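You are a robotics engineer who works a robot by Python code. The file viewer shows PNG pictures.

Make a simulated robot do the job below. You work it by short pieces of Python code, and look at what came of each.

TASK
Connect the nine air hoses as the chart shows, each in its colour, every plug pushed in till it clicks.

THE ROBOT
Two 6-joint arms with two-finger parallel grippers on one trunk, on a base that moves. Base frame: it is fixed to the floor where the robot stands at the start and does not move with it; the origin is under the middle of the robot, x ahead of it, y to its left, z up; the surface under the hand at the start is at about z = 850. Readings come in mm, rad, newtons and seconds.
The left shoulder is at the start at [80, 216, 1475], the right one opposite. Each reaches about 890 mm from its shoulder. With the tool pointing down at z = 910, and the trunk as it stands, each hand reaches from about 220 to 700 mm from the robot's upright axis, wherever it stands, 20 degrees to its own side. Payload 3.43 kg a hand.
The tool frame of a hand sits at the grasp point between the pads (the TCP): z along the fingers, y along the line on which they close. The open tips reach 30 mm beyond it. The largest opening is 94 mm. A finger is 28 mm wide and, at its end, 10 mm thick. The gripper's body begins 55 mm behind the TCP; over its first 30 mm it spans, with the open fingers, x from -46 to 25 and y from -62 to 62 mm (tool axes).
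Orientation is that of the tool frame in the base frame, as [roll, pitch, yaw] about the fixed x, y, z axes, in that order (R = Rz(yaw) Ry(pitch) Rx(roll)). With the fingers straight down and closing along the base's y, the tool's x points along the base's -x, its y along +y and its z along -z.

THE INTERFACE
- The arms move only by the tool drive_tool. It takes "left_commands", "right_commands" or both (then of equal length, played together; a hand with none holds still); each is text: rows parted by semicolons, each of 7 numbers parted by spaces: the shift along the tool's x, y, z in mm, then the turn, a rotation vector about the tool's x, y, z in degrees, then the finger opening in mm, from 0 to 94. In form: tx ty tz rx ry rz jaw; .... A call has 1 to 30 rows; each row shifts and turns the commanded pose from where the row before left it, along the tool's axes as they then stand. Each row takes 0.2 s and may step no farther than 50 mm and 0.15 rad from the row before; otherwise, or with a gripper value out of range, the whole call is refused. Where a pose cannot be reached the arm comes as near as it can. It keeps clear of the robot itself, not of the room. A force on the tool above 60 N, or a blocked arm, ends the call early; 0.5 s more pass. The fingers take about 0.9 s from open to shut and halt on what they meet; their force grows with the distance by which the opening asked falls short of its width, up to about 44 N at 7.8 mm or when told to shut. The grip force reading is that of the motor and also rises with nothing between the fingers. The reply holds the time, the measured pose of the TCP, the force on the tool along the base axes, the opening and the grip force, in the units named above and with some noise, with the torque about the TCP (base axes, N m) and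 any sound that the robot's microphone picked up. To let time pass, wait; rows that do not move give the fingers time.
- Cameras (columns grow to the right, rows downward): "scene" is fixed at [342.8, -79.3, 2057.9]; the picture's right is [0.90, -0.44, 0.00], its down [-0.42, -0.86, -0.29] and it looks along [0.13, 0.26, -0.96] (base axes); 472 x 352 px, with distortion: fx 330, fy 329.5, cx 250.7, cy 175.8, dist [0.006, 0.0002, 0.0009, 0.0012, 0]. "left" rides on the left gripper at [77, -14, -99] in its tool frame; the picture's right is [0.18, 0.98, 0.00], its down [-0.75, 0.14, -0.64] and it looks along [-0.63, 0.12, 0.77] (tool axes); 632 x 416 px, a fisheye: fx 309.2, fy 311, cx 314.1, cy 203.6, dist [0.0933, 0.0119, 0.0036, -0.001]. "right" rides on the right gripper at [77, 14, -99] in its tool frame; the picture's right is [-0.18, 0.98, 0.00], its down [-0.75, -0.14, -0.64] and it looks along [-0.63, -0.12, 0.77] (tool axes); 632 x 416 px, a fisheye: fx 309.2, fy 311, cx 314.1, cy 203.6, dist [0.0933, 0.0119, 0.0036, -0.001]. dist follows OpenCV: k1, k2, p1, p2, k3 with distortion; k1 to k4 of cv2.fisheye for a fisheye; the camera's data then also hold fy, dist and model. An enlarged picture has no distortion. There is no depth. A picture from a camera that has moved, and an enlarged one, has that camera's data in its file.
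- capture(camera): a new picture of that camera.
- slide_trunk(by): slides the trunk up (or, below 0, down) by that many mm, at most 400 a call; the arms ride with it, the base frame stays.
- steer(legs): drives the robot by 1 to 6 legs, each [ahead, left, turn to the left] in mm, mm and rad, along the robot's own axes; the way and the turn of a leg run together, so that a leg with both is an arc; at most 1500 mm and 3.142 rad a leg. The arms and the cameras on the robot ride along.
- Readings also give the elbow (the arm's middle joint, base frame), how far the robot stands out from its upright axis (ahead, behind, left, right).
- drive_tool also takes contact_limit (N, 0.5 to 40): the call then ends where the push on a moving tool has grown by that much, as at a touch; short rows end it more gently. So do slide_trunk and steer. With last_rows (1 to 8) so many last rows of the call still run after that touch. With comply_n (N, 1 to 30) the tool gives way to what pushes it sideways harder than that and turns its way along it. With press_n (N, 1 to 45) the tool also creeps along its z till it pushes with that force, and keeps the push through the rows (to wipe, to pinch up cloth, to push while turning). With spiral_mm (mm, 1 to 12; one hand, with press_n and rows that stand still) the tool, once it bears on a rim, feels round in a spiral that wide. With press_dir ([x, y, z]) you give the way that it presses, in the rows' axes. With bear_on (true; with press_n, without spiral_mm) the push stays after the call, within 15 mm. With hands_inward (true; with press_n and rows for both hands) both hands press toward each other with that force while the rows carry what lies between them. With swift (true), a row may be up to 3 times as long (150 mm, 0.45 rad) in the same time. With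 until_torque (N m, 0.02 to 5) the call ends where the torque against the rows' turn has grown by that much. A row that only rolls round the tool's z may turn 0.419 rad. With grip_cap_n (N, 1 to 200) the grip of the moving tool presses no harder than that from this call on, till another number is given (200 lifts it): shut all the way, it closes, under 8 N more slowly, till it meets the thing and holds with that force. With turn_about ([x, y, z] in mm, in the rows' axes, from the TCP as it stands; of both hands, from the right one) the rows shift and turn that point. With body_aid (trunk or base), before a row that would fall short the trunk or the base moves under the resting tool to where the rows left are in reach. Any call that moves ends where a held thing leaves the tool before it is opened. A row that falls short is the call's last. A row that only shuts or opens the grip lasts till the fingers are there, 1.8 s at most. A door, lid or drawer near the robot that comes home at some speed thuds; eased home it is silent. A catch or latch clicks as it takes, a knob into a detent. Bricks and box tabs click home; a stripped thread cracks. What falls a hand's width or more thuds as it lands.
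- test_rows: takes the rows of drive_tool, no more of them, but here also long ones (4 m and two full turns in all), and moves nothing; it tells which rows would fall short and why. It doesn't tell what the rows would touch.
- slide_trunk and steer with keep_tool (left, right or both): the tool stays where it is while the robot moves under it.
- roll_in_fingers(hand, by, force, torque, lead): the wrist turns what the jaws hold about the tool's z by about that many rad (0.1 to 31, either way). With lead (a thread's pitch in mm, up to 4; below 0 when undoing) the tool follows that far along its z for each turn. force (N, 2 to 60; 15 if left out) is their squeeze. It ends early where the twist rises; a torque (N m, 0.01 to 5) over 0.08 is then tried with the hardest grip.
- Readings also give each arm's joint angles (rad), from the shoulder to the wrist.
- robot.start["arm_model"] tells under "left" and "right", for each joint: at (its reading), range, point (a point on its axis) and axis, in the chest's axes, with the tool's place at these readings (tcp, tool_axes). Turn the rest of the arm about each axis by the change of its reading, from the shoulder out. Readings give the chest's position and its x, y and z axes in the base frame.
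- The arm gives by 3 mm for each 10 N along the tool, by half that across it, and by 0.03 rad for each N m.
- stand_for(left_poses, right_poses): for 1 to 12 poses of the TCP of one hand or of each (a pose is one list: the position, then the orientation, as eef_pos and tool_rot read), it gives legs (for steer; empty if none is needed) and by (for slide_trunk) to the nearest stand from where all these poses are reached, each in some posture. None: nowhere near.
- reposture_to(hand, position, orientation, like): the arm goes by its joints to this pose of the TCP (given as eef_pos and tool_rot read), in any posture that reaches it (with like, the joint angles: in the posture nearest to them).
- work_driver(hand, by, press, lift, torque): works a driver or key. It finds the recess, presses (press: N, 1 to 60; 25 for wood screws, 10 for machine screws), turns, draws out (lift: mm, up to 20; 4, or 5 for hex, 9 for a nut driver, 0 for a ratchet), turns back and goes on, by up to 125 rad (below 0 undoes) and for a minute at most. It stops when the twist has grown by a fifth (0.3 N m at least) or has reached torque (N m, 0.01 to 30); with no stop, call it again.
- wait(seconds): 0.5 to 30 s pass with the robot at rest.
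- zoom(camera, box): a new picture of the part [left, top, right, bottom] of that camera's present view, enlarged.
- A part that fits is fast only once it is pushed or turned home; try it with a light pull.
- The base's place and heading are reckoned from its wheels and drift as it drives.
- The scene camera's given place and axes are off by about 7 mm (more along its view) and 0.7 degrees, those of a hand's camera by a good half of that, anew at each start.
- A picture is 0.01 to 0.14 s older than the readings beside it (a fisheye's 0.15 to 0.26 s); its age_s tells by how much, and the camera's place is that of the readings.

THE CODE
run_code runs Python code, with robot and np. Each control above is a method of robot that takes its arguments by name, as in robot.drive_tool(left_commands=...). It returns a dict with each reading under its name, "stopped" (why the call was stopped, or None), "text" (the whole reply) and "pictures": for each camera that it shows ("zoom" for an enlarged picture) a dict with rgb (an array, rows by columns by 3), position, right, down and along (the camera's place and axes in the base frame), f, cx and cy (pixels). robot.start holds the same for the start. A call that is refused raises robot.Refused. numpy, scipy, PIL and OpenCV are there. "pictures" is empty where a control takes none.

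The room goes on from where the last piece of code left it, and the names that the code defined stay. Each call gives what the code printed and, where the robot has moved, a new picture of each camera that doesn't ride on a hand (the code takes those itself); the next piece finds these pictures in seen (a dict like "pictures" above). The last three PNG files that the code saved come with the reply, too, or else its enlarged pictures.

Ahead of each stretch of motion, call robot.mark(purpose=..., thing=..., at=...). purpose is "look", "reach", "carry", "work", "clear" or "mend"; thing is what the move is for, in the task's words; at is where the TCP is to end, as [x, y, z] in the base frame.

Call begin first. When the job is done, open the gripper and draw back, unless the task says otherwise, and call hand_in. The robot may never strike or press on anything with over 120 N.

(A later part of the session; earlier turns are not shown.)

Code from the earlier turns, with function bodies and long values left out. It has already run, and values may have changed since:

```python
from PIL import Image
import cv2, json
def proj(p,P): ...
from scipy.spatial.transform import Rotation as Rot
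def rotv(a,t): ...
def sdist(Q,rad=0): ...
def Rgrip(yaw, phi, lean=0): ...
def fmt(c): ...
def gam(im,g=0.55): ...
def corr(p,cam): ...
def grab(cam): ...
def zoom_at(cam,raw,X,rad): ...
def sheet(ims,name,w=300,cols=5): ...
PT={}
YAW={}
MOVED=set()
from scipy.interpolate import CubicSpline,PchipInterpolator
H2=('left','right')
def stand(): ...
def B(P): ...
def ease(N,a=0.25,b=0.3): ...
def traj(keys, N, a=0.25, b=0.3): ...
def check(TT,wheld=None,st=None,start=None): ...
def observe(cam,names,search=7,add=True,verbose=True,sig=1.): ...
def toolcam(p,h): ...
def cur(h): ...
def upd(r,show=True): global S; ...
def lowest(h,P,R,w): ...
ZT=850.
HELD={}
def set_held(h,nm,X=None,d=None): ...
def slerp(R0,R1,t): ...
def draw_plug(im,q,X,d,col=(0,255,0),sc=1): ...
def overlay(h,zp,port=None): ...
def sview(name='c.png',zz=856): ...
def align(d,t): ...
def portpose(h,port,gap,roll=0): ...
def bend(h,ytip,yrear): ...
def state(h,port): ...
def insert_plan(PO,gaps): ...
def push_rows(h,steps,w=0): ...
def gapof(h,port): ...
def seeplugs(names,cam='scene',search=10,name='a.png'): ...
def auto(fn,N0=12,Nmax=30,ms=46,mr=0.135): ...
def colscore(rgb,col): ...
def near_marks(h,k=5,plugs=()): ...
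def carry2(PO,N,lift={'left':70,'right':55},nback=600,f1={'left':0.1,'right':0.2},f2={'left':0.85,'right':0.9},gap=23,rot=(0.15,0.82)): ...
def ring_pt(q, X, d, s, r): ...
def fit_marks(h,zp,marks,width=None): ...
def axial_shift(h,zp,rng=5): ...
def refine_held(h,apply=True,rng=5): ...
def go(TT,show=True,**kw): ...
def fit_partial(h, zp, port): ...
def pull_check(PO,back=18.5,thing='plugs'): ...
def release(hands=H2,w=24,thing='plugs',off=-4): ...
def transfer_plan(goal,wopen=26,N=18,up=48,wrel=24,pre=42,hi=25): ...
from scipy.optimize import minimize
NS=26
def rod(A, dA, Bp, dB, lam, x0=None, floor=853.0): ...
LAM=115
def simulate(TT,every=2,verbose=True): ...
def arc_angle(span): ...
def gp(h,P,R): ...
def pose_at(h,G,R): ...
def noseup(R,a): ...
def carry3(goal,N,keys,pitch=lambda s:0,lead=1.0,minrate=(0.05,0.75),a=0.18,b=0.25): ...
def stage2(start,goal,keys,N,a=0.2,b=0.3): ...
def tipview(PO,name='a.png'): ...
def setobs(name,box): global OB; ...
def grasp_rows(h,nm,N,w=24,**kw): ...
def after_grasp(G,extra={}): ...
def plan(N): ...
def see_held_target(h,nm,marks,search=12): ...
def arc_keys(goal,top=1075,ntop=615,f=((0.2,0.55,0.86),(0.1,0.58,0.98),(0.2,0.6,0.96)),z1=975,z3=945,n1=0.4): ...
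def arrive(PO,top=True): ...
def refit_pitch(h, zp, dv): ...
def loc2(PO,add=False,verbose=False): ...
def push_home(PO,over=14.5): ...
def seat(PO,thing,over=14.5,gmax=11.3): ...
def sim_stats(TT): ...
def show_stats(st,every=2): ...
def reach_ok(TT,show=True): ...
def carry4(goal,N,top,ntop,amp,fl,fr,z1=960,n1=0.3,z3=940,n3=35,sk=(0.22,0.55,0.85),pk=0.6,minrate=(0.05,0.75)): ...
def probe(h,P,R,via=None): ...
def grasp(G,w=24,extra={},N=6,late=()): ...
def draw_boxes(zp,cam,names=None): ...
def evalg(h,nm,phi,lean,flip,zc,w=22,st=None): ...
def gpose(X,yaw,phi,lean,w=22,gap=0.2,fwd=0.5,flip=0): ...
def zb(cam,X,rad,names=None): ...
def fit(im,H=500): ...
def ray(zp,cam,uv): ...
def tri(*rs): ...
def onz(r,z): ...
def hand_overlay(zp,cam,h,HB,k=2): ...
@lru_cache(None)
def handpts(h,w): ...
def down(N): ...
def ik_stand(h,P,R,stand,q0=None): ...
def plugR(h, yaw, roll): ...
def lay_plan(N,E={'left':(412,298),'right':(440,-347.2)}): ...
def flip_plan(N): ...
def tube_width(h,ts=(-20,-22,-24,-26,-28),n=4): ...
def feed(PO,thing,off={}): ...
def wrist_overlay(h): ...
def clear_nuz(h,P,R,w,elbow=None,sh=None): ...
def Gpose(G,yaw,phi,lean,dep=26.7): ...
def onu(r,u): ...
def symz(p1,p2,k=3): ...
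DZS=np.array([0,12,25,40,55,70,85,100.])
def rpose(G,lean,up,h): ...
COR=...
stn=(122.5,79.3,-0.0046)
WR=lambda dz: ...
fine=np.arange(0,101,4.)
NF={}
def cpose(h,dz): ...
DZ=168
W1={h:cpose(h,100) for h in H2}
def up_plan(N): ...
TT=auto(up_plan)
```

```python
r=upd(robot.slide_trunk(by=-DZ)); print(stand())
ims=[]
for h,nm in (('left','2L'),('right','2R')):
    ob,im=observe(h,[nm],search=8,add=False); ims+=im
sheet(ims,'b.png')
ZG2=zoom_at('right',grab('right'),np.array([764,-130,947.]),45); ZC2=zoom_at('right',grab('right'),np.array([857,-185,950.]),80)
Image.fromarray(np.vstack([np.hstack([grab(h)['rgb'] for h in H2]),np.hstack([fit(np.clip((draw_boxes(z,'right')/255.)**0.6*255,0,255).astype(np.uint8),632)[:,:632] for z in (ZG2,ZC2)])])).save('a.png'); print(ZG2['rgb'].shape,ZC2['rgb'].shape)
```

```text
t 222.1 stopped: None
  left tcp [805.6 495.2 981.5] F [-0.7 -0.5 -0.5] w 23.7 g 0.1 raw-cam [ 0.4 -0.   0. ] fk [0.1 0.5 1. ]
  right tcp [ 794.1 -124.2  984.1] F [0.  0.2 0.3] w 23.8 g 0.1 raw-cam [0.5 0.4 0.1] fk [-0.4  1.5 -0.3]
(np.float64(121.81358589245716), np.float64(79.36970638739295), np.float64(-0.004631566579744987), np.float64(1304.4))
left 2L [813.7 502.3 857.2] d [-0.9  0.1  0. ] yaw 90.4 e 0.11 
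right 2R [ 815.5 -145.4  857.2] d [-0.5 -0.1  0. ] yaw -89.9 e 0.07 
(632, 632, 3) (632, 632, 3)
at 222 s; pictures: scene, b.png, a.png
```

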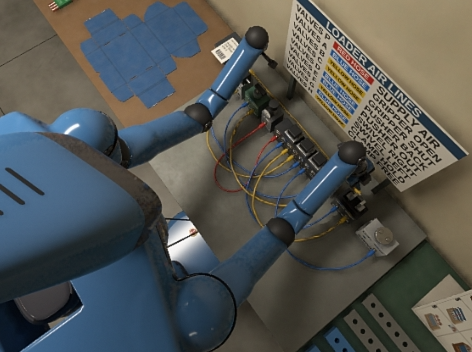

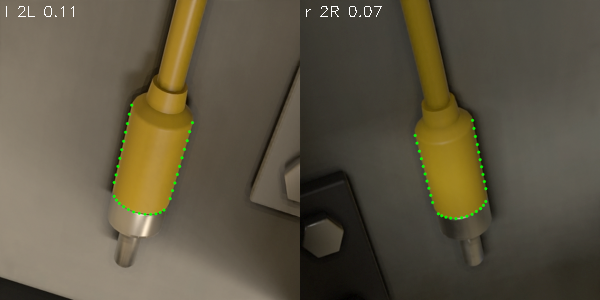

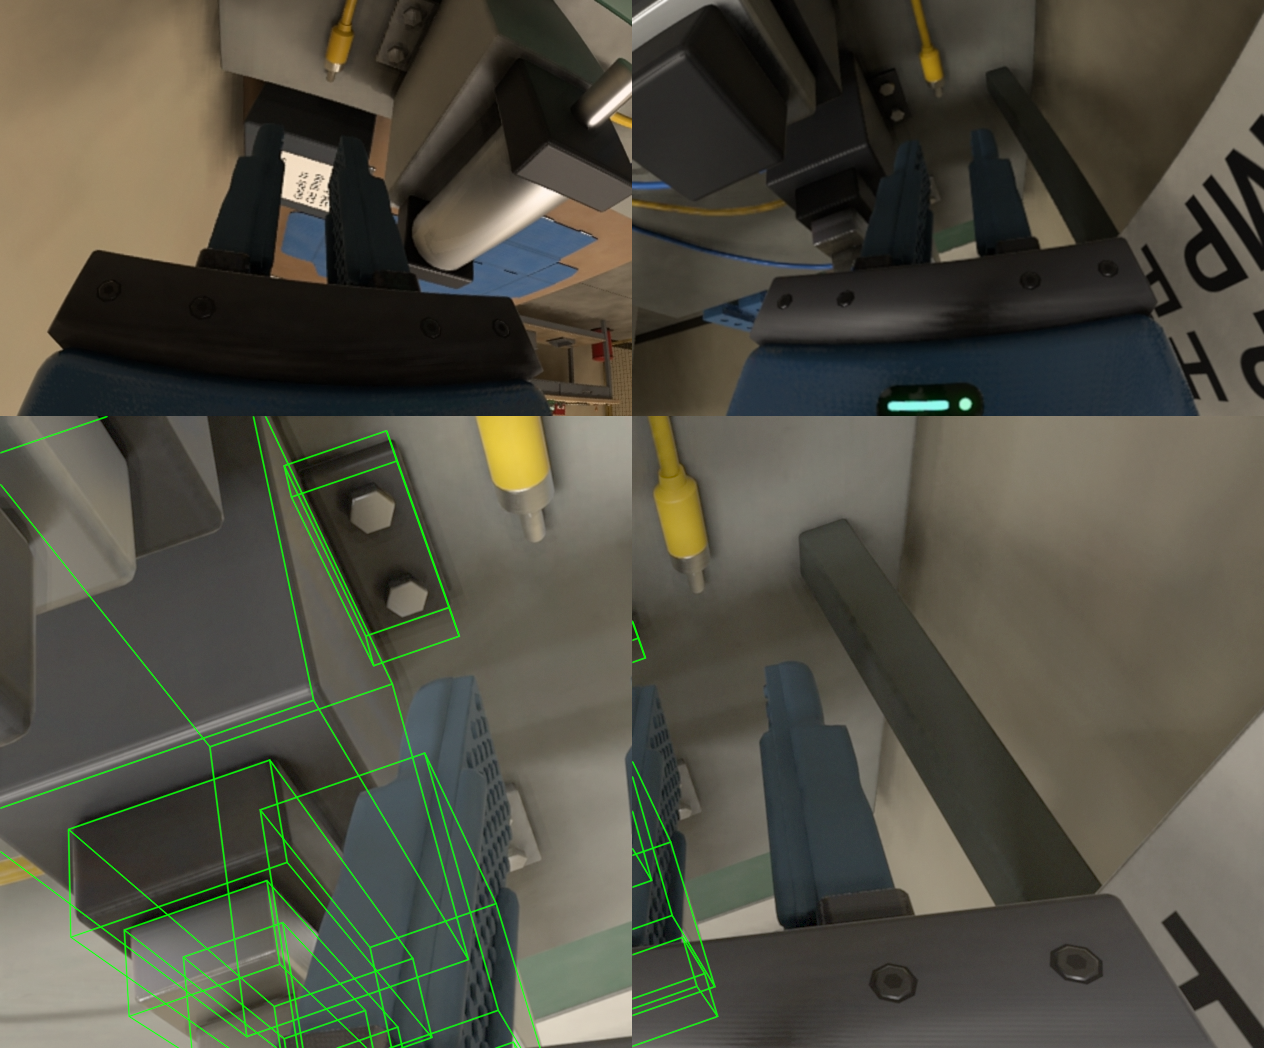

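```python
print('chart edge',onz(ray(ZC2,'right',(471,473)),1023),onz(ray(ZC2,'right',(631,297)),1023),'device',onz(ray(ZG2,'right',(315,271)),947),'post',onz(ray(ZC2,'right',(168,118)),850))
dzs=[93,83,72,61,52,46,44]
TT={h:[(*cpose(h,dz),(WR(dz)+2 if h=='right' else 24)) for dz in dzs] for h in H2}
if check(TT) and reach_ok(TT):
    r=go(TT,contact_limit=6); ims=[]
    for h,nm in (('left','2L'),('right','2R')):
        ob,im=observe(h,[nm],search=8,add=False); ims+=im; print(h,fmt(clear_nuz(h,*cur(h),36)))
    sheet(ims,'b.png')
    ZG2=zoom_at('right',grab('right'),np.array([764,-117,930.]),45); ZC2=zoom_at('right',grab('right'),np.array([857,-175,900.]),80)
    Image.fromarray(np.vstack([np.hstack([grab(h)['rgb'] for h in H2]),np.hstack([np.pad(fit(np.clip((draw_boxes(z,'right')/255.)**0.6*255,0,255).astype(np.uint8),632),((0,0),(0,632),(0,0)))[:,:632] for z in (ZG2,ZC2)])])).save('a.png'); print(ZG2['rgb'].shape,ZC2['rgb'].shape)
```

```text
chart edge [ 858.6 -137.3 1023. ] [ 858.3  -82.6 1023. ] device [ 765.3 -114.6  947. ] post [ 859.6 -173.6  850. ]
left clear 25pusher 9cyl 36cyl ikerr 0.0 margins [1.62 1.26 0.8  2.57 0.27 1.7 ] step 11 0.042 zmin 893.9
right clear 16grip 7sol2 20chart ikerr 0.0 margins [1.71 1.41 1.08 2.47 0.15 1.37] step 12 0.025 zmin 890.3
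hands apart 349
every row is in reach
t 225.0 stopped: None
  left tcp [815.8 498.1 925.8] F [-0.6 -1.6  1. ] w 23.7 g 0.1 raw-cam [ 0.4  0.1 -0.2] fk [0.4 0.7 1.9]
  right tcp [ 814.5 -127.7  924.7] F [-0.3 -0.  -0.3] w 35.6 g 0.0 raw-cam [ 0.7 -0.4 -0.2] fk [-0.9  1.4  0.2]
   err left [-1.1 -0.1 -1.3] [-0.21 -0.13 -0.02]
   err right [ 1.1 -0.4 -1.7] [-0.03  0.27  0.12]
left 2L [814.2 500.5 857.2] d [-0.5 -1.7  0. ] yaw 89.9 e 0.06 
left 23pusher 9cyl 34cyl
right 2R [ 817.1 -144.2  857.2] d [1.1 1.1 0. ] yaw -89.6 e 0.08 
right 21grip 7chart 18chart
(632, 632, 3) (632, 632, 3)
at 225 s; pictures: scene, b.png, a.png
```

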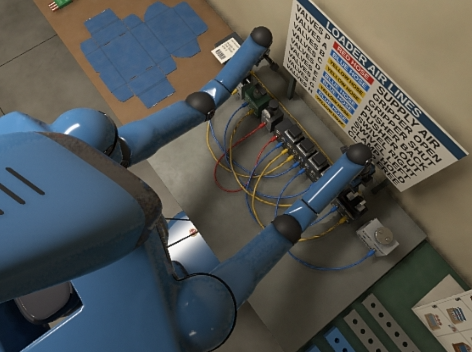

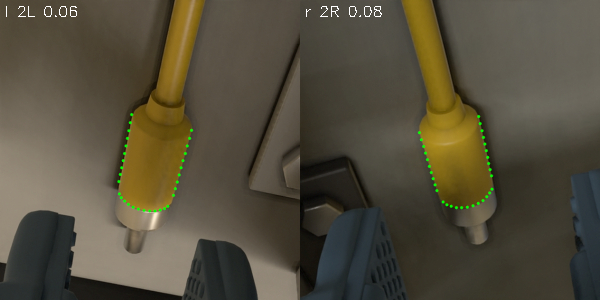

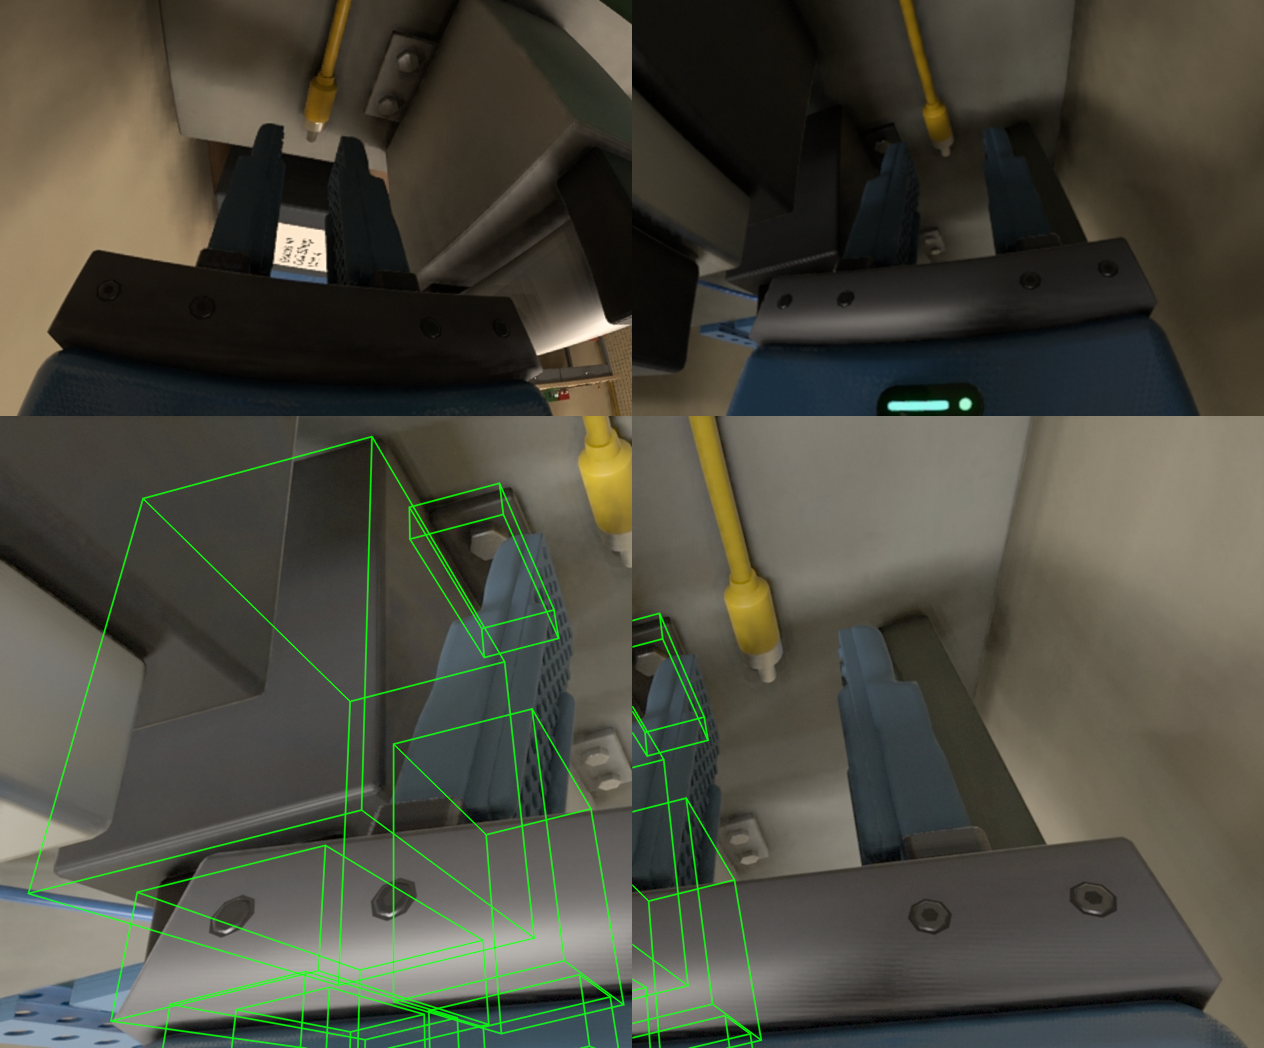

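```python
print('device top',onz(ray(ZG2,'right',(383,368)),947),onz(ray(ZG2,'right',(383,368)),946),'front',onz(ray(ZG2,'right',(53,455)),947),'base',onz(ray(ZG2,'right',(388,24)),850),'flange',onz(ray(ZG2,'right',(512,73)),850),'post',onz(ray(ZC2,'right',(292,199)),850), corr(ZG2,'right')['position'].round(1))
ZL2=zoom_at('left',grab('left'),np.array([764,470,930.]),70); Image.fromarray(np.clip((ZL2['rgb']/255.)**0.7*255,0,255).astype(np.uint8)).save('a.png'); print(ZL2['rgb'].shape)
q=corr(ZL2,'left'); im=np.ascontiguousarray(ZL2['rgb'].copy())
for a,b in (((764,429,947),(764,538,947)),((764,429,850),(764,538,850)),((764,429,850),(764,429,947)),((764,538,850),(764,538,947))):
    Pp=np.linspace(a,b,30); 
    for p in proj(q,Pp[(Pp-q['position'])@q['along']>10]): cv2.circle(im,(int(p[0]),int(p[1])),1,(0,255,0),-1)
Image.fromarray(im).save('a.png')
```

```text
device top [ 770.9 -110.6  947. ] [ 770.  -112.3  946. ] front [ 715.1 -111.8  947. ] base [ 767.1 -119.2  850. ] flange [ 790.6 -143.1  850. ] post [ 877.9 -171.6  850. ] [816.5 -17.1 999.9]
(632, 632, 3)
at 225 s; pictures: a.png
```

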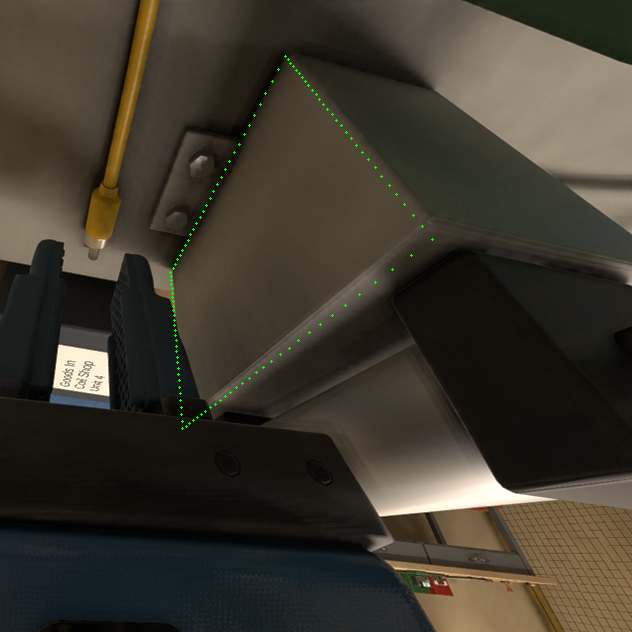

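```python
PT['2L']=np.array([814.2,501.4,857.2]); PT['2R']=np.array([816.8,-144.8,857.2]); YAW['2R']=np.radians(-89.6); MOVED.update(['2L','2R'])
OFFS={'left':np.array([-0.6,0,0]),'right':np.array([2.0,0.3,0])}
def wR(dz): return float(np.interp(dz,[0,22,30,44],[50,50,46,38]))
TT={}
for h in H2:
    T=[]; wf=50 if h=='right' else 28
    zend=ZT-0.8-lowest(h,*cpose(h,0),wf)
    for dz in (39,33,28,23.5,19,14,9,4.5,1.5,0):
        P,R=cpose(h,dz); T.append((P+OFFS[h]*min(1,(44-dz)/10)+np.array([0,0,zend*max(0,1-dz/14)]),R,wR(dz) if h=='right' else float(np.interp(dz,[20,40],[28,28]))))
    TT[h]=T+[T[-1]]*2; print(h,zend,T[-1][0].round(1))
check(TT)
if reach_ok(TT):
    r=go(TT,contact_limit=7); ims=[]
    for h in H2: print(h,'low',round(lowest(h,*cur(h),50 if h=='right' else 28),1),fmt(clear_nuz(h,*cur(h),50 if h=='right' else 28)))
    Image.fromarray(np.vstack([np.hstack([grab(h)['rgb'] for h in H2]),np.hstack([gam(robot.zoom(camera=h,box=[235,95,395,225])['pictures']['zoom']['rgb']) for h in H2])])).save('a.png')
```

```text
left -0.9200928293574862 [818.2 495.2 882.2]
right 1.0369269980824356 [ 828.3 -140.8  884.4]
left clear 26printer 8pusher 28cyl ikerr 0.0 margins [1.62 1.19 0.52 2.6  0.38 1.65] step 6 0.01 zmin 849.2
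right clear 7flange 4chart 5chart ikerr 0.0 margins [1.75 1.37 0.88 2.55 0.28 1.37] step 7 0.021 zmin 849.2
hands apart 366
every row is in reach
t 227.8 stopped: None
  left tcp [818.3 494.5 883. ] F [ 0.6 -0.1  0.1] w 27.8 g 0.1 raw-cam [-0.7 -0.2  0.1] fk [-0.   0.3  0.6]
  right tcp [ 827.  -138.7  885.7] F [ 1.5 -0.7  2.8] w 49.8 g 0.0 raw-cam [ 0.3  0.1 -0.2] fk [0.5 0.6 0.5]
  > left_mean force: [-0.17, -0.28, -0.39]
  > right_mean force: [0.79, -0.96, 2.78]
   err left [ 0.2 -0.7  0.8] [ 0.24 -0.02 -0.12]
   err right [-1.2  2.1  1.3] [-0.13 -0.17 -0.01]
left low 850.0 29pusher 8pusher 28cyl
right low 850.4 6flange 8grip 6chart
at 228 s; pictures: scene, a.png
```

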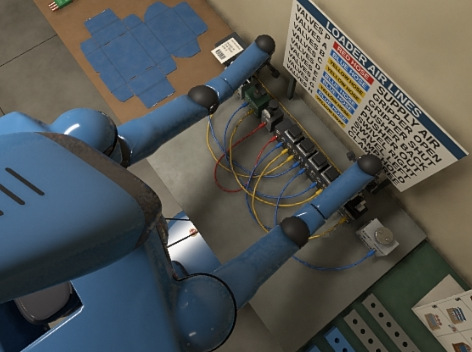

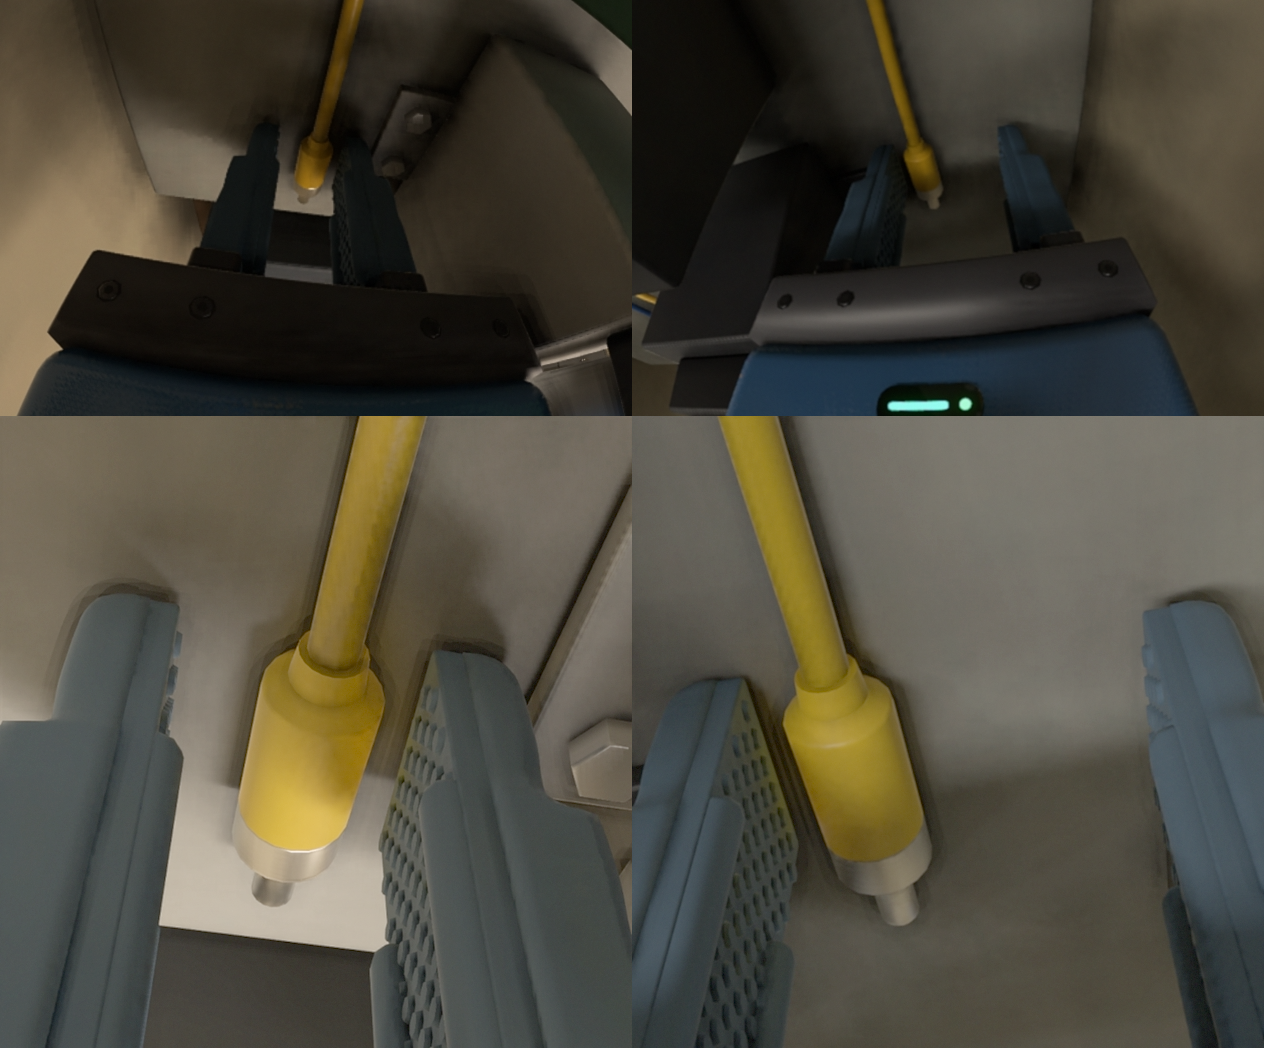

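```python
for h,nm in (('left','2L'),('right','2R')):
    ob,im=see_held_target(h,nm,[],search=6); P,R=cur(h); print(h,'plug in tool',((PT[nm]-P)@R).round(1))
TT={}
P,R=cur('right'); xr=((PT['2R']-P)@R)[0]; du=float(np.clip(xr,-2,2))
TT['right']=[(P+np.array([0,du*f,-1.3*f]),R,w) for f,w in ((0.2,44),(0.45,37),(0.7,30),(0.9,24),(1,19),(1,0))]
P,R=cur('left'); xl=((PT['2L']-P)@R)[0]; dl=-float(np.clip(xl,-1.5,1.5))
TT['left']=[(P+np.array([0,dl*f,-0.3*f]),R,w) for f,w in ((0.3,28),(0.6,28),(0.9,25),(1,22),(1,19),(1,0))]
print(du,dl); check(TT); r=go(TT); ims=[]
for h,nm in (('left','2L'),('right','2R')):
    P,R=cur(h); 
    # the plug lies on the bench, in the plane between the pads
    X=PT[nm].copy(); X=X-np.array([1,0,0])*((X-P)@R[:,1])/R[0,1]; PT[nm]=X; set_held(h,nm); ims.append(refine_held(h)); print(h,HELD[h]['X'].round(1),round(lowest(h,P,R,13),1),tube_width(h)[0])
Image.fromarray(np.hstack(ims)).save('a.png')
```

```text
left 2L [815.7 501.3 857.2] d [ 1.5 -0.1  0. ] yaw 89.8 e 0.12 
2L [815.4 501.3 857.2] 89.8
left plug in tool [ 0.3  2.5 26.8]
right 2R [ 816.  -143.4  857.2] d [-0.8  1.4  0. ] yaw -90.2 e 0.09 
2R [ 816.2 -143.3  857.2] -90.2
right plug in tool [ -0.1 -14.1  27.5]
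-0.1369351357540423 -0.2760770999319428
right clear 9flange 8grip 6chart ikerr 0.0 margins [1.81 1.37 0.89 2.7  0.4  1.4 ] step 0 0 zmin 850.4
left clear 29pusher 8pusher 28cyl ikerr 0.0 margins [1.63 1.19 0.52 2.6  0.52 1.65] step 0 0 zmin 849.8
hands apart 383
t 230.9 stopped: None
  left tcp [818.1 494.  883.2] F [-0.8 -0.   1.9] w 12.7 g 44.3 raw-cam [-0.4  0.5 -0.3] fk [0.4 1.2 0.5]
  right tcp [ 827.  -140.   883.9] F [-0.1 -0.8  1. ] w 12.8 g 44.1 raw-cam [ 1.   0.3 -0.8] fk [0.5 0.9 1.1]
   err right [ 0.  -1.2 -0.5] [0.48 0.13 0.03]
   err left [-0.2 -0.2  0.5] [-0.33  0.26  0.09]
left holds 2L [-0.33  0.   27.01] phi 14.9
left axial shift 0.95 (contrast 0.78)
left [-1.2  0.  27.3] 850.3 [(np.float64(6.0), np.float64(-0.22)), (np.float64(5.98), np.float64(-0.25)), (np.float64(5.96), np.float64(-0.28)), (np.float64(5.98), np.float64(-0.27)), (np.float64(5.94), np.float64(-0.29))]
right holds 2R [ 0.77  0.   27.15] phi 8.6
right axial shift 0.15 (contrast 0.62)
right [ 0.6  0.  27.2] 850.8 [(np.float64(6.04), np.float64(0.04)), (np.float64(6.04), np.float64(0.04)), (np.float64(6.04), np.float64(0.04)), (np.float64(6.0), np.float64(0.04)), (np.float64(6.02), np.float64(0.01))]
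at 231 s; pictures: scene, a.png
```

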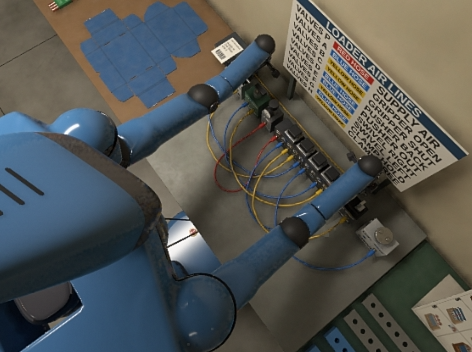

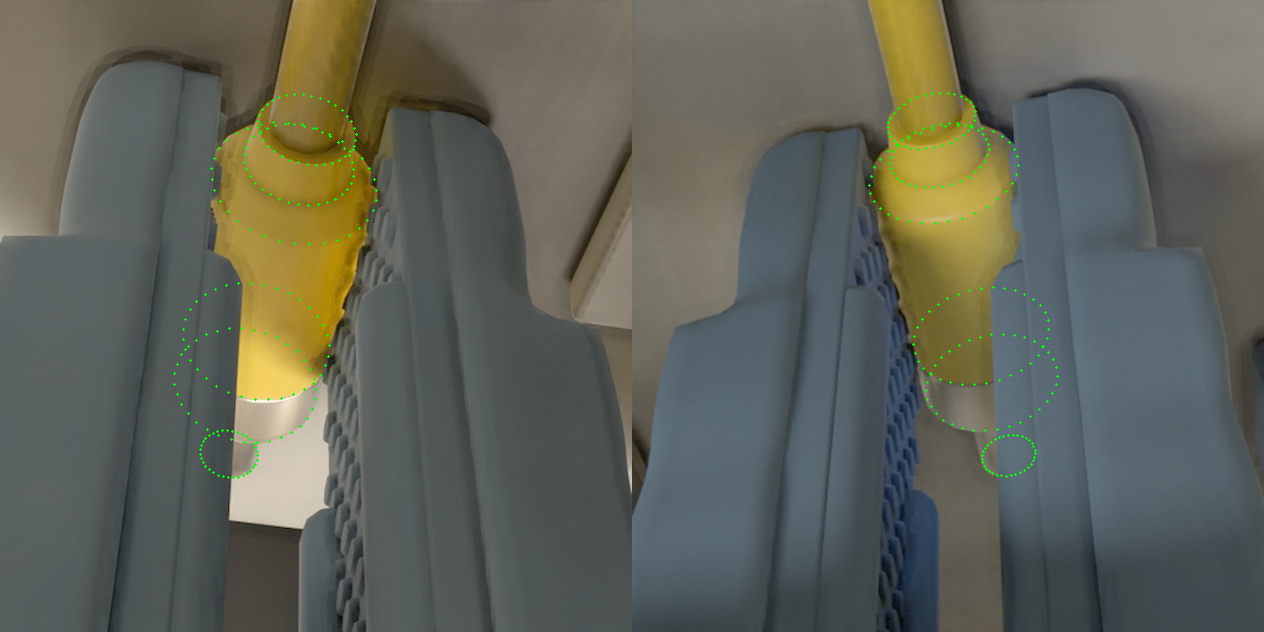

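```python
for h,k in (('left',0.3),('right',0.8)):
    q=toolcam(grab(h),h); v=HELD[h]['X']-q['position']; HELD[h]['X']=HELD[h]['X']-v/np.linalg.norm(v)*k; HELD[h]['X'][1]=0
TT={}
for h in H2:
    P0,R0=cur(h); e0=P0-cpose(h,0)[0]; T=[]
    for dz in (4,10,16,21,26,33,43,55,68,81,93,100):
        P,R=cpose(h,dz); f=max(0,1-dz/16); o=f*e0+(1-f)*np.array([OFFS[h][0]*0.8,e0[1],0]); T.append((P+o,R,0))
    TT[h]=T; print(h,e0.round(1))
ok=check(TT) and reach_ok(TT); st=sim_stats(TT); show_stats(st,2)
if ok and st[:,0].max()<10:
    robot.mark(purpose='carry',thing='yellow hose out from behind the valves to VALVES F and SWIVEL LEFT',at=B(portpose('left','F',23)[0]))
    r=go(TT,contact_limit=8)
    ims=[overlay(h,robot.zoom(camera=h,box=[255,115,375,235])['pictures']['zoom']) for h in H2]; Image.fromarray(np.hstack(ims)).save('a.png')
    for h in H2: print(h,[fmt(clear_nuz(h,cur(h)[0]+np.array([0,0,d]),cur(h)[1],14)) for d in (0,40,84,170)])
```

```text
left [-0.6 -1.2  0.1]
right [0.8 1.1 0.5]
left clear 27printer 9pusher 29cyl ikerr 0.0 margins [1.62 1.19 0.53 2.56 0.26 1.65] step 13 0.046 zmin 854.3
right clear 19postR 4chart 6chart ikerr 0.0 margins [1.71 1.37 0.89 2.47 0.14 1.37] step 14 0.031 zmin 854.4
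hands apart 345
every row is in reach
max pitch 8.6
0 pitch 3.2 yaw 0.9 mid 813 180 853 low 853 span 613
2 pitch 5.0 yaw 0.6 mid 825 182 853 low 853 span 612
4 pitch 6.2 yaw 0.6 mid 821 183 853 low 853 span 610
6 pitch 7.6 yaw 0.9 mid 819 186 853 low 853 span 607
8 pitch 8.5 yaw 0.9 mid 816 187 863 low 863 span 604
10 pitch 7.1 yaw 1.4 mid 810 187 887 low 887 span 604
11 pitch 6.7 yaw 1.5 mid 808 187 894 low 894 span 604
t 235.7 stopped: None
  left tcp [803.6 495.2 980.2] F [ 0.1 -0.4 -0.3] w 12.7 g 43.3 raw-cam [0.6 0.8 0.5] fk [0.1 0.5 1.3]
  right tcp [ 797.1 -121.6  980.8] F [ 0.5  0.3 -1.1] w 12.8 g 44.0 raw-cam [ 1.2 -0.6 -0.6] fk [0.9 0.7 0.6]
   err left [-0.6  0.5 -1.8] [-0.02 -0.14  0.12]
   err right [-1.6  0.5 -0.9] [-0.27  0.08 -0.05]
left ['26printer 22cyl 61cyl', '28printer 29chart 61chart', '53cyl 29chart 61chart', '81wall 29chart 61chart']
right ['22grip 20chart 44chart', '36gripjaw 20chart 44chart', '32chart 20chart 44chart', '32chart 20chart 44chart']
at 236 s; pictures: scene, a.png
```

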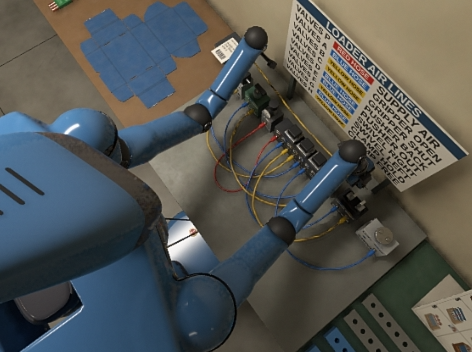

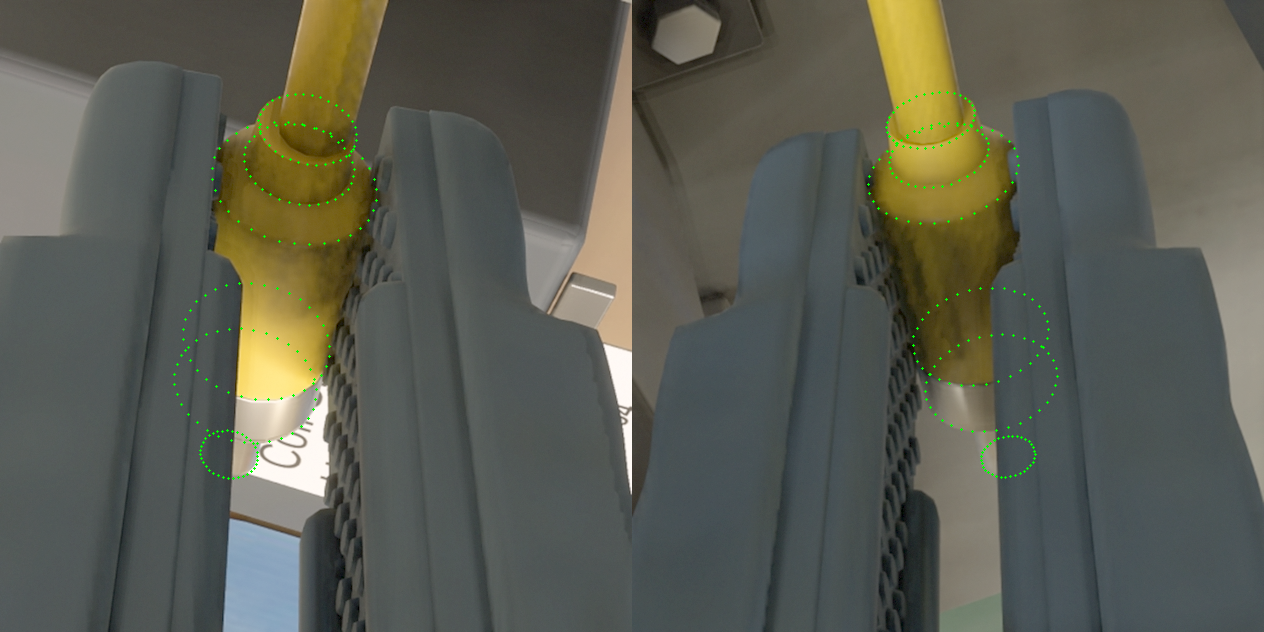

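```python
r=upd(robot.slide_trunk(by=169)); print(stand())
PO={'left':'F','right':'LEFT'}
goal={h:portpose(h,PO[h],23) for h in H2}
for h in H2: print(h,gp(h,*cur(h)).round(1),gp(h,*goal[h]).round(1),(cur(h)[1]@HELD[h]['d']).round(2))
sview(zz=1090)
```

```text
t 238.3 stopped: None
  left tcp [ 804.4  495.5 1150.2] F [0.9 0.2 0.5] w 12.7 g 44.3 raw-cam [-0.1 -0.3 -0.2] fk [-0.2 -1.1 -1. ]
  right tcp [ 798.5 -121.5 1148.4] F [-0.7  1.5  0.1] w 12.8 g 44.2 raw-cam [-0.   0.4 -0.6] fk [ 0.3 -0.7  0.5]
(np.float64(122.57865979233699), np.float64(78.09508411874916), np.float64(-0.004631566579744987), np.float64(1472.3))
left [ 808.7  505.8 1125.5] [664.8   2.6 895.3] [-0.02  1.    0.09]
right [ 804.2 -129.7 1123.8] [ 665.1 -278.9  895.3] [-0.04 -0.98  0.2 ]
at 238 s; pictures: scene, c.png
```

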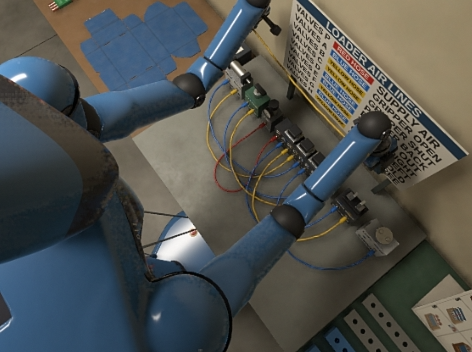

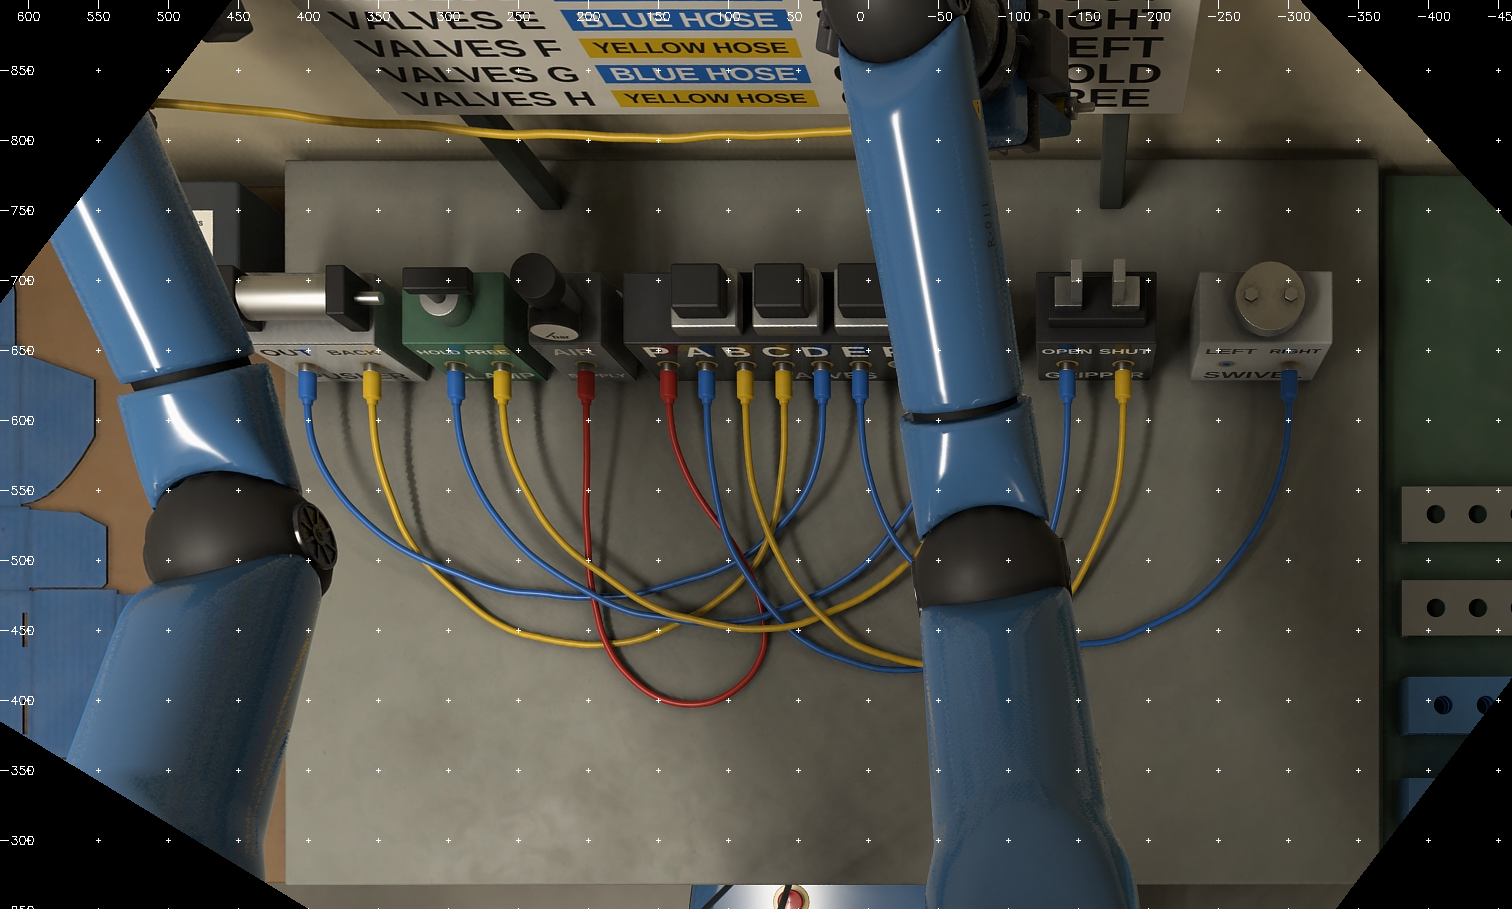

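```python
def last_plan(N,K):
    s=ease(N,0.13,0.2); G0={h:gp(h,*cur(h)) for h in H2}; G1={h:gp(h,*goal[h]) for h in H2}
    k0=[0,(G0['left'][0]+G0['right'][0])/2,(G0['left'][1]+G0['right'][1])/2,G0['left'][1]-G0['right'][1],1124.7,0,8,11.5]
    k1=[1,(G1['left'][0]+G1['right'][0])/2,(G1['left'][1]+G1['right'][1])/2,G1['left'][1]-G1['right'][1],G1['left'][2],90,0,0]
    A=np.array([k0]+K+[k1],float); V=PchipInterpolator(A[:,0],A[:,1:])(s); TT={}
    for h,sg in (('left',1),('right',-1)):
        d=HELD[h]['d']; ph=np.degrees(np.arctan2(d[2],-d[0])); f=lambda v:(np.array([v[0],v[1]+sg*v[2]/2,v[3]]),noseup(Rgrip(sg*(90-v[4]),ph,-sg*v[6]),v[5]))
        Ga,Ra=f(A[0,1:]); Gb,Rb=f(A[-1,1:]); ra=Rot.from_matrix(cur(h)[1]@Ra.T).as_rotvec(); rb=Rot.from_matrix(goal[h][1]@Rb.T).as_rotvec(); T=[]
        for x,v in zip(s,V):
            G,R=f(v); a=max(0,1-x/0.2); b=np.clip((x-0.7)/0.3,0,1)
            T.append((*pose_at(h,G+a*(G0[h]-Ga)+b*(G1[h]-Gb),Rot.from_rotvec(a*ra+b*rb).as_matrix()@R),0))
        TT[h]=T
    return TT
def hose_clear(TT):
    X=None; out=[]
    for i in range(len(TT['left'])):
        E={}
        for h in H2:
            P,R,_=TT[h][i]; d=R@HELD[h]['d']; E[h]=(P+R@HELD[h]['X']-16*d,-d)
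        A,Bp=E['left'][0],E['right'][0]; t=np.linspace(0,1,NS+1)[:,None]
        X=A+t*(Bp-A)+np.sin(np.pi*t)**2*np.array([-2,0,-20]) if X is None else X+(1-t)*(A-X[0])+t*(Bp-X[-1])
        X=rod(A,E['left'][1],Bp,E['right'][1],LAM,X); out.append(int(sdist(X,3)[0]))
    return out
K=[[0.17,712,135,631,1112,4,13,16],[0.32,645,65,596,1088,18,19,14],[0.52,575,-40,485,1058,46,25,7],[0.70,548,-118,345,1015,72,25,2],[0.87,625,-138,285,942,87,10,0]]
TT=auto(lambda N:last_plan(N,K),20,ms=48); print(check(TT),reach_ok(TT)); st=sim_stats(TT); show_stats(st,1); print(hose_clear(TT))
```

```text
rows 24
left clear 28valves 30sol 63sol2 ikerr 0.0 margins [0.92 1.09 0.39 2.18 0.19 1.72] step 45 0.131 zmin 888.5
right clear 25swivel 16disc 51chart ikerr 0.0 margins [1.38 0.91 0.28 2.44 0.08 1.41] step 36 0.131 zmin 889.9
hands apart 146
every row is in reach
True True
max pitch 11.7
0 pitch 6.5 yaw 1.7 mid 801 185 1061 low 1061 span 604
1 pitch 5.9 yaw 1.8 mid 781 177 1059 low 1059 span 604
2 pitch 5.3 yaw 1.7 mid 756 163 1054 low 1054 span 603
3 pitch 4.7 yaw 1.4 mid 729 147 1047 low 1047 span 601
4 pitch 4.4 yaw 1.0 mid 704 130 1038 low 1038 span 599
5 pitch 5.0 yaw 0.3 mid 678 109 1018 low 1018 span 591
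6 pitch 6.1 yaw 0.4 mid 651 86 994 low 994 span 579
7 pitch 7.1 yaw 1.0 mid 624 62 971 low 971 span 565
8 pitch 8.1 yaw 1.4 mid 595 38 948 low 948 span 546
9 pitch 9.1 yaw 1.8 mid 566 12 924 low 924 span 522
10 pitch 10.0 yaw 2.0 mid 537 -14 902 low 902 span 495
11 pitch 10.8 yaw 2.1 mid 512 -37 882 low 882 span 467
12 pitch 11.7 yaw 2.0 mid 490 -61 861 low 861 span 435
13 pitch 10.9 yaw 0.0 mid 447 -85 852 low 852 span 396
14 pitch 9.5 yaw 1.4 mid 403 -106 852 low 852 span 360
15 pitch 8.3 yaw 1.7 mid 374 -119 852 low 852 span 334
16 pitch 7.6 yaw 1.6 mid 366 -127 852 low 852 span 314
17 pitch 7.5 yaw 1.4 mid 373 -134 852 low 852 span 297
18 pitch 7.6 yaw 1.0 mid 387 -138 852 low 852 span 286
19 pitch 7.5 yaw 0.6 mid 398 -138 852 low 852 span 283
20 pitch 7.4 yaw 0.3 mid 407 -138 853 low 853 span 282
21 pitch 7.3 yaw 0.1 mid 414 -138 853 low 853 span 282
22 pitch 7.1 yaw 0.0 mid 418 -138 853 low 853 span 281
23 pitch 7.1 yaw 0.0 mid 420 -138 853 low 853 span 281
[48, 56, 47, 41, 37, 44, 62, 82, 107, 126, 141, 159, 165, 170, 174, 173, 158, 132, 104, 85, 71, 61, 55, 53]
at 238 s; pictures: scene
```

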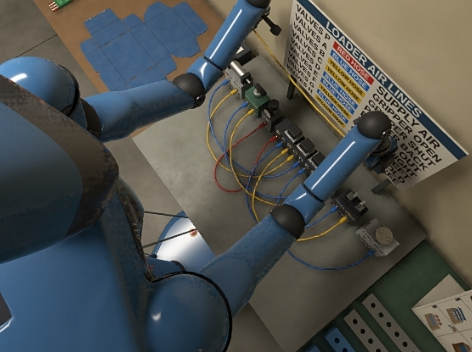

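```python
best=[]
for K in ([[0.16,712,135,631,1112,4,13,16],[0.30,635,60,592,1090,20,20,14],[0.47,548,-45,480,1062,50,28,7],[0.63,528,-118,365,1040,72,30,2],[0.78,585,-136,305,985,84,22,0],[0.9,640,-138,284,932,89,8,0]],
          [[0.16,712,135,631,1112,4,13,16],[0.30,630,55,590,1090,22,20,14],[0.46,540,-50,485,1058,52,27,7],[0.60,520,-120,390,1035,70,28,2],[0.77,585,-137,312,982,83,21,0],[0.9,642,-138,285,930,89,8,0]],
          [[0.16,712,135,631,1112,4,13,16],[0.30,635,60,592,1090,20,20,14],[0.47,555,-45,480,1065,50,28,7],[0.63,542,-118,360,1045,74,32,2],[0.78,595,-136,302,988,85,24,0],[0.9,644,-138,284,932,89,8,0]]):
    TT=auto(lambda N:last_plan(N,K),20,ms=48); ok=check(TT) and reach_ok(TT); st=sim_stats(TT); best.append((TT,ok))
    print(ok,'pitch',st[:,0].round(1).tolist(),[(int(a),int(u),int(b)) for a,u,b in st[8:][:,[2,3,4]]],min(hose_clear(TT)))
```

```text
rows 29
left clear 28valves 30sol 63sol2 ikerr 0.0 margins [0.84 1.01 0.32 2.1  0.18 1.72] step 46 0.133 zmin 888.5
right clear 25swivel 16disc 49chart ikerr 0.0 margins [1.28 0.84 0.2  2.44 0.08 1.41] step 29 0.133 zmin 889.9
hands apart 140
right hand would fall short: row 17, 18 (row 17: the arm would meet the robot's body; short by 3.0 mm and 0.035 rad; another posture of the arm reaches the last pose; with body_aid the robot looks for a place from which the rows are in reach)
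False pitch [6.5, 6.1, 5.6, 5.1, 4.7, 4.4, 5.2, 6.2, 7.0, 7.9, 8.8, 9.5, 10.1, 10.6, 11.1, 10.7, 9.7, 8.8, 8.1, 7.6, 7.2, 7.1, 7.3, 7.5, 7.5, 7.4, 7.3, 7.1, 7.1] [(614, 60, 972), (582, 36, 950), (547, 11, 927), (514, -14, 906), (488, -37, 888), (471, -58, 872), (456, -79, 858), (433, -99, 852), (407, -113, 851), (387, -121, 851), (378, -128, 851), (376, -132, 851), (380, -135, 851), (385, -136, 852), (394, -137, 852), (403, -138, 852), (409, -138, 852), (414, -138, 852), (417, -138, 852), (419, -138, 852), (419, -138, 852)] 38
rows 30
left clear 28valves 30sol 63sol2 ikerr 0.0 margins [0.85 0.98 0.3  2.13 0.18 1.72] step 47 0.137 zmin 888.5
right clear 25swivel 16disc 48chart ikerr 0.0 margins [1.25 0.86 0.2  2.44 0.08 1.4 ] step 31 0.137 zmin 889.9
hands apart 146
right hand would fall short: row 17 (row 17: the arm would meet the robot's body; short by 6.0 mm and 0.052 rad; another posture of the arm reaches the last pose; with body_aid the robot looks for a place from which the rows are in reach)
False pitch [6.5, 6.2, 5.7, 5.2, 4.7, 4.4, 5.0, 6.1, 7.0, 7.8, 8.7, 9.4, 10.0, 10.6, 11.1, 11.1, 10.0, 9.1, 8.3, 7.8, 7.5, 7.2, 7.2, 7.3, 7.4, 7.4, 7.3, 7.2, 7.1, 7.1] [(616, 62, 977), (584, 38, 956), (547, 12, 933), (511, -12, 911), (482, -37, 892), (463, -59, 876), (448, -82, 862), (430, -103, 852), (402, -117, 851), (383, -124, 851), (374, -129, 851), (373, -133, 851), (377, -136, 851), (382, -137, 852), (389, -137, 852), (398, -137, 852), (405, -138, 852), (411, -138, 852), (415, -138, 852), (418, -138, 852), (419, -138, 852), (419, -138, 852)] 37
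rows 29
left clear 28valves 30sol 63sol2 ikerr 0.0 margins [0.87 1.02 0.33 2.09 0.18 1.72] step 45 0.132 zmin 888.5
right clear 25swivel 16disc 49chart ikerr 0.0 margins [1.3  0.86 0.21 2.44 0.08 1.41] step 28 0.132 zmin 889.9
hands apart 144
every row is in reach
True pitch [6.5, 6.1, 5.6, 5.1, 4.7, 4.4, 5.2, 6.2, 7.0, 7.9, 8.8, 9.6, 10.1, 10.6, 11.0, 10.8, 9.6, 8.7, 7.9, 7.3, 6.9, 6.8, 7.2, 7.5, 7.5, 7.4, 7.3, 7.2, 7.1] [(614, 60, 972), (583, 36, 951), (550, 11, 928), (518, -14, 908), (494, -37, 891), (479, -58, 875), (467, -79, 861), (451, -99, 852), (426, -113, 851), (407, -121, 851), (395, -128, 851), (391, -132, 851), (392, -135, 851), (395, -136, 852), (401, -137, 852), (407, -138, 852), (412, -138, 852), (416, -138, 852), (418, -138, 852), (419, -138, 852), (419, -138, 852)] 38
at 238 s; pictures: scene
```

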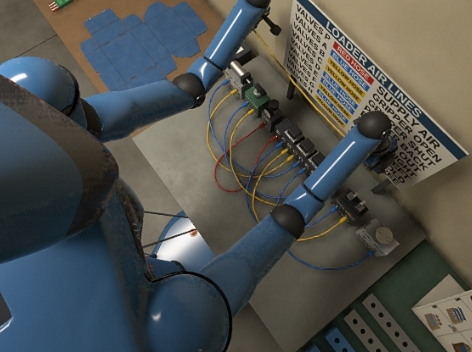

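```python
K=[[0.16,712,135,631,1112,4,13,16],[0.30,635,60,592,1090,20,20,14],[0.47,553,-45,480,1066,50,28,7],[0.63,543,-118,362,1049,74,32,2],[0.78,608,-136,302,993,85,24,0],[0.9,649,-138,284,934,89,9,0]]
TT=auto(lambda N:last_plan(N,K),20,ms=48,mr=0.14); ok=check(TT) and reach_ok(TT); st=sim_stats(TT)
print(ok,'pitch',st[:,0].round(1).tolist(),[(int(a),int(u),int(b)) for a,u,b in st[8:][:,[2,3,4]]],min(hose_clear(TT)))
if ok and st[:,0].max()<11.5:
    robot.mark(purpose='carry',thing='yellow hose to VALVES F and SWIVEL LEFT',at=B(goal['left'][0]))
    go(TT); arrive(PO)
```

```text
rows 28
left clear 28valves 30sol 63sol2 ikerr 0.0 margins [0.87 1.02 0.32 2.09 0.18 1.72] step 47 0.136 zmin 888.5
right clear 25swivel 16disc 49chart ikerr 0.0 margins [1.3  0.87 0.2  2.44 0.08 1.41] step 29 0.136 zmin 889.9
hands apart 146
every row is in reach
True pitch [6.5, 6.1, 5.6, 5.1, 4.6, 4.5, 5.4, 6.4, 7.3, 8.3, 9.1, 9.8, 10.3, 10.8, 11.1, 10.5, 9.5, 8.6, 7.8, 7.3, 7.0, 7.1, 7.3, 7.4, 7.3, 7.2, 7.1, 7.1] [(605, 52, 965), (571, 27, 943), (535, 1, 920), (504, -24, 901), (485, -47, 884), (472, -69, 870), (462, -90, 857), (444, -108, 852), (422, -119, 851), (409, -126, 851), (406, -131, 851), (408, -135, 851), (410, -136, 852), (411, -137, 852), (414, -138, 852), (416, -138, 852), (418, -138, 852), (419, -138, 852), (419, -138, 852), (419, -138, 852)] 39
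t 244.3 stopped: None
  left tcp [654.9   3.4 919.7] F [0.2 0.3 0.4] w 12.7 g 44.1 raw-cam [0.4 0.6 0.5] fk [0.1 0.8 0.9]
  right tcp [ 662.5 -277.8  921.8] F [-0.1  0.   0.2] w 12.8 g 43.6 raw-cam [-0.1 -0.5  1.4] fk [0.3 0.3 0.9]
   err left [-1.9  0.9 -1.4] [ 0.14  0.21 -0.17]
   err right [0.3 1.1 0.1] [-0.05 -0.2  -0.36]
left axial shift -0.25 (contrast 0.65)
right axial shift -0.25 (contrast 0.69)
left [] own ring (array([-0.52, -1.73]), 31) left F gap 25.3 tip off u 1.3 z 0.2 ang [-0.1 -0.2]
right [] own ring (array([-0.36, -0.93]), 35) right LEFT gap 22.9 tip off u 1.2 z 1.2 ang [-0.3  0.2]
left px per mm 14.3
right px per mm 14.3
at 244 s; pictures: scene, a.png, b.png, c.png
```

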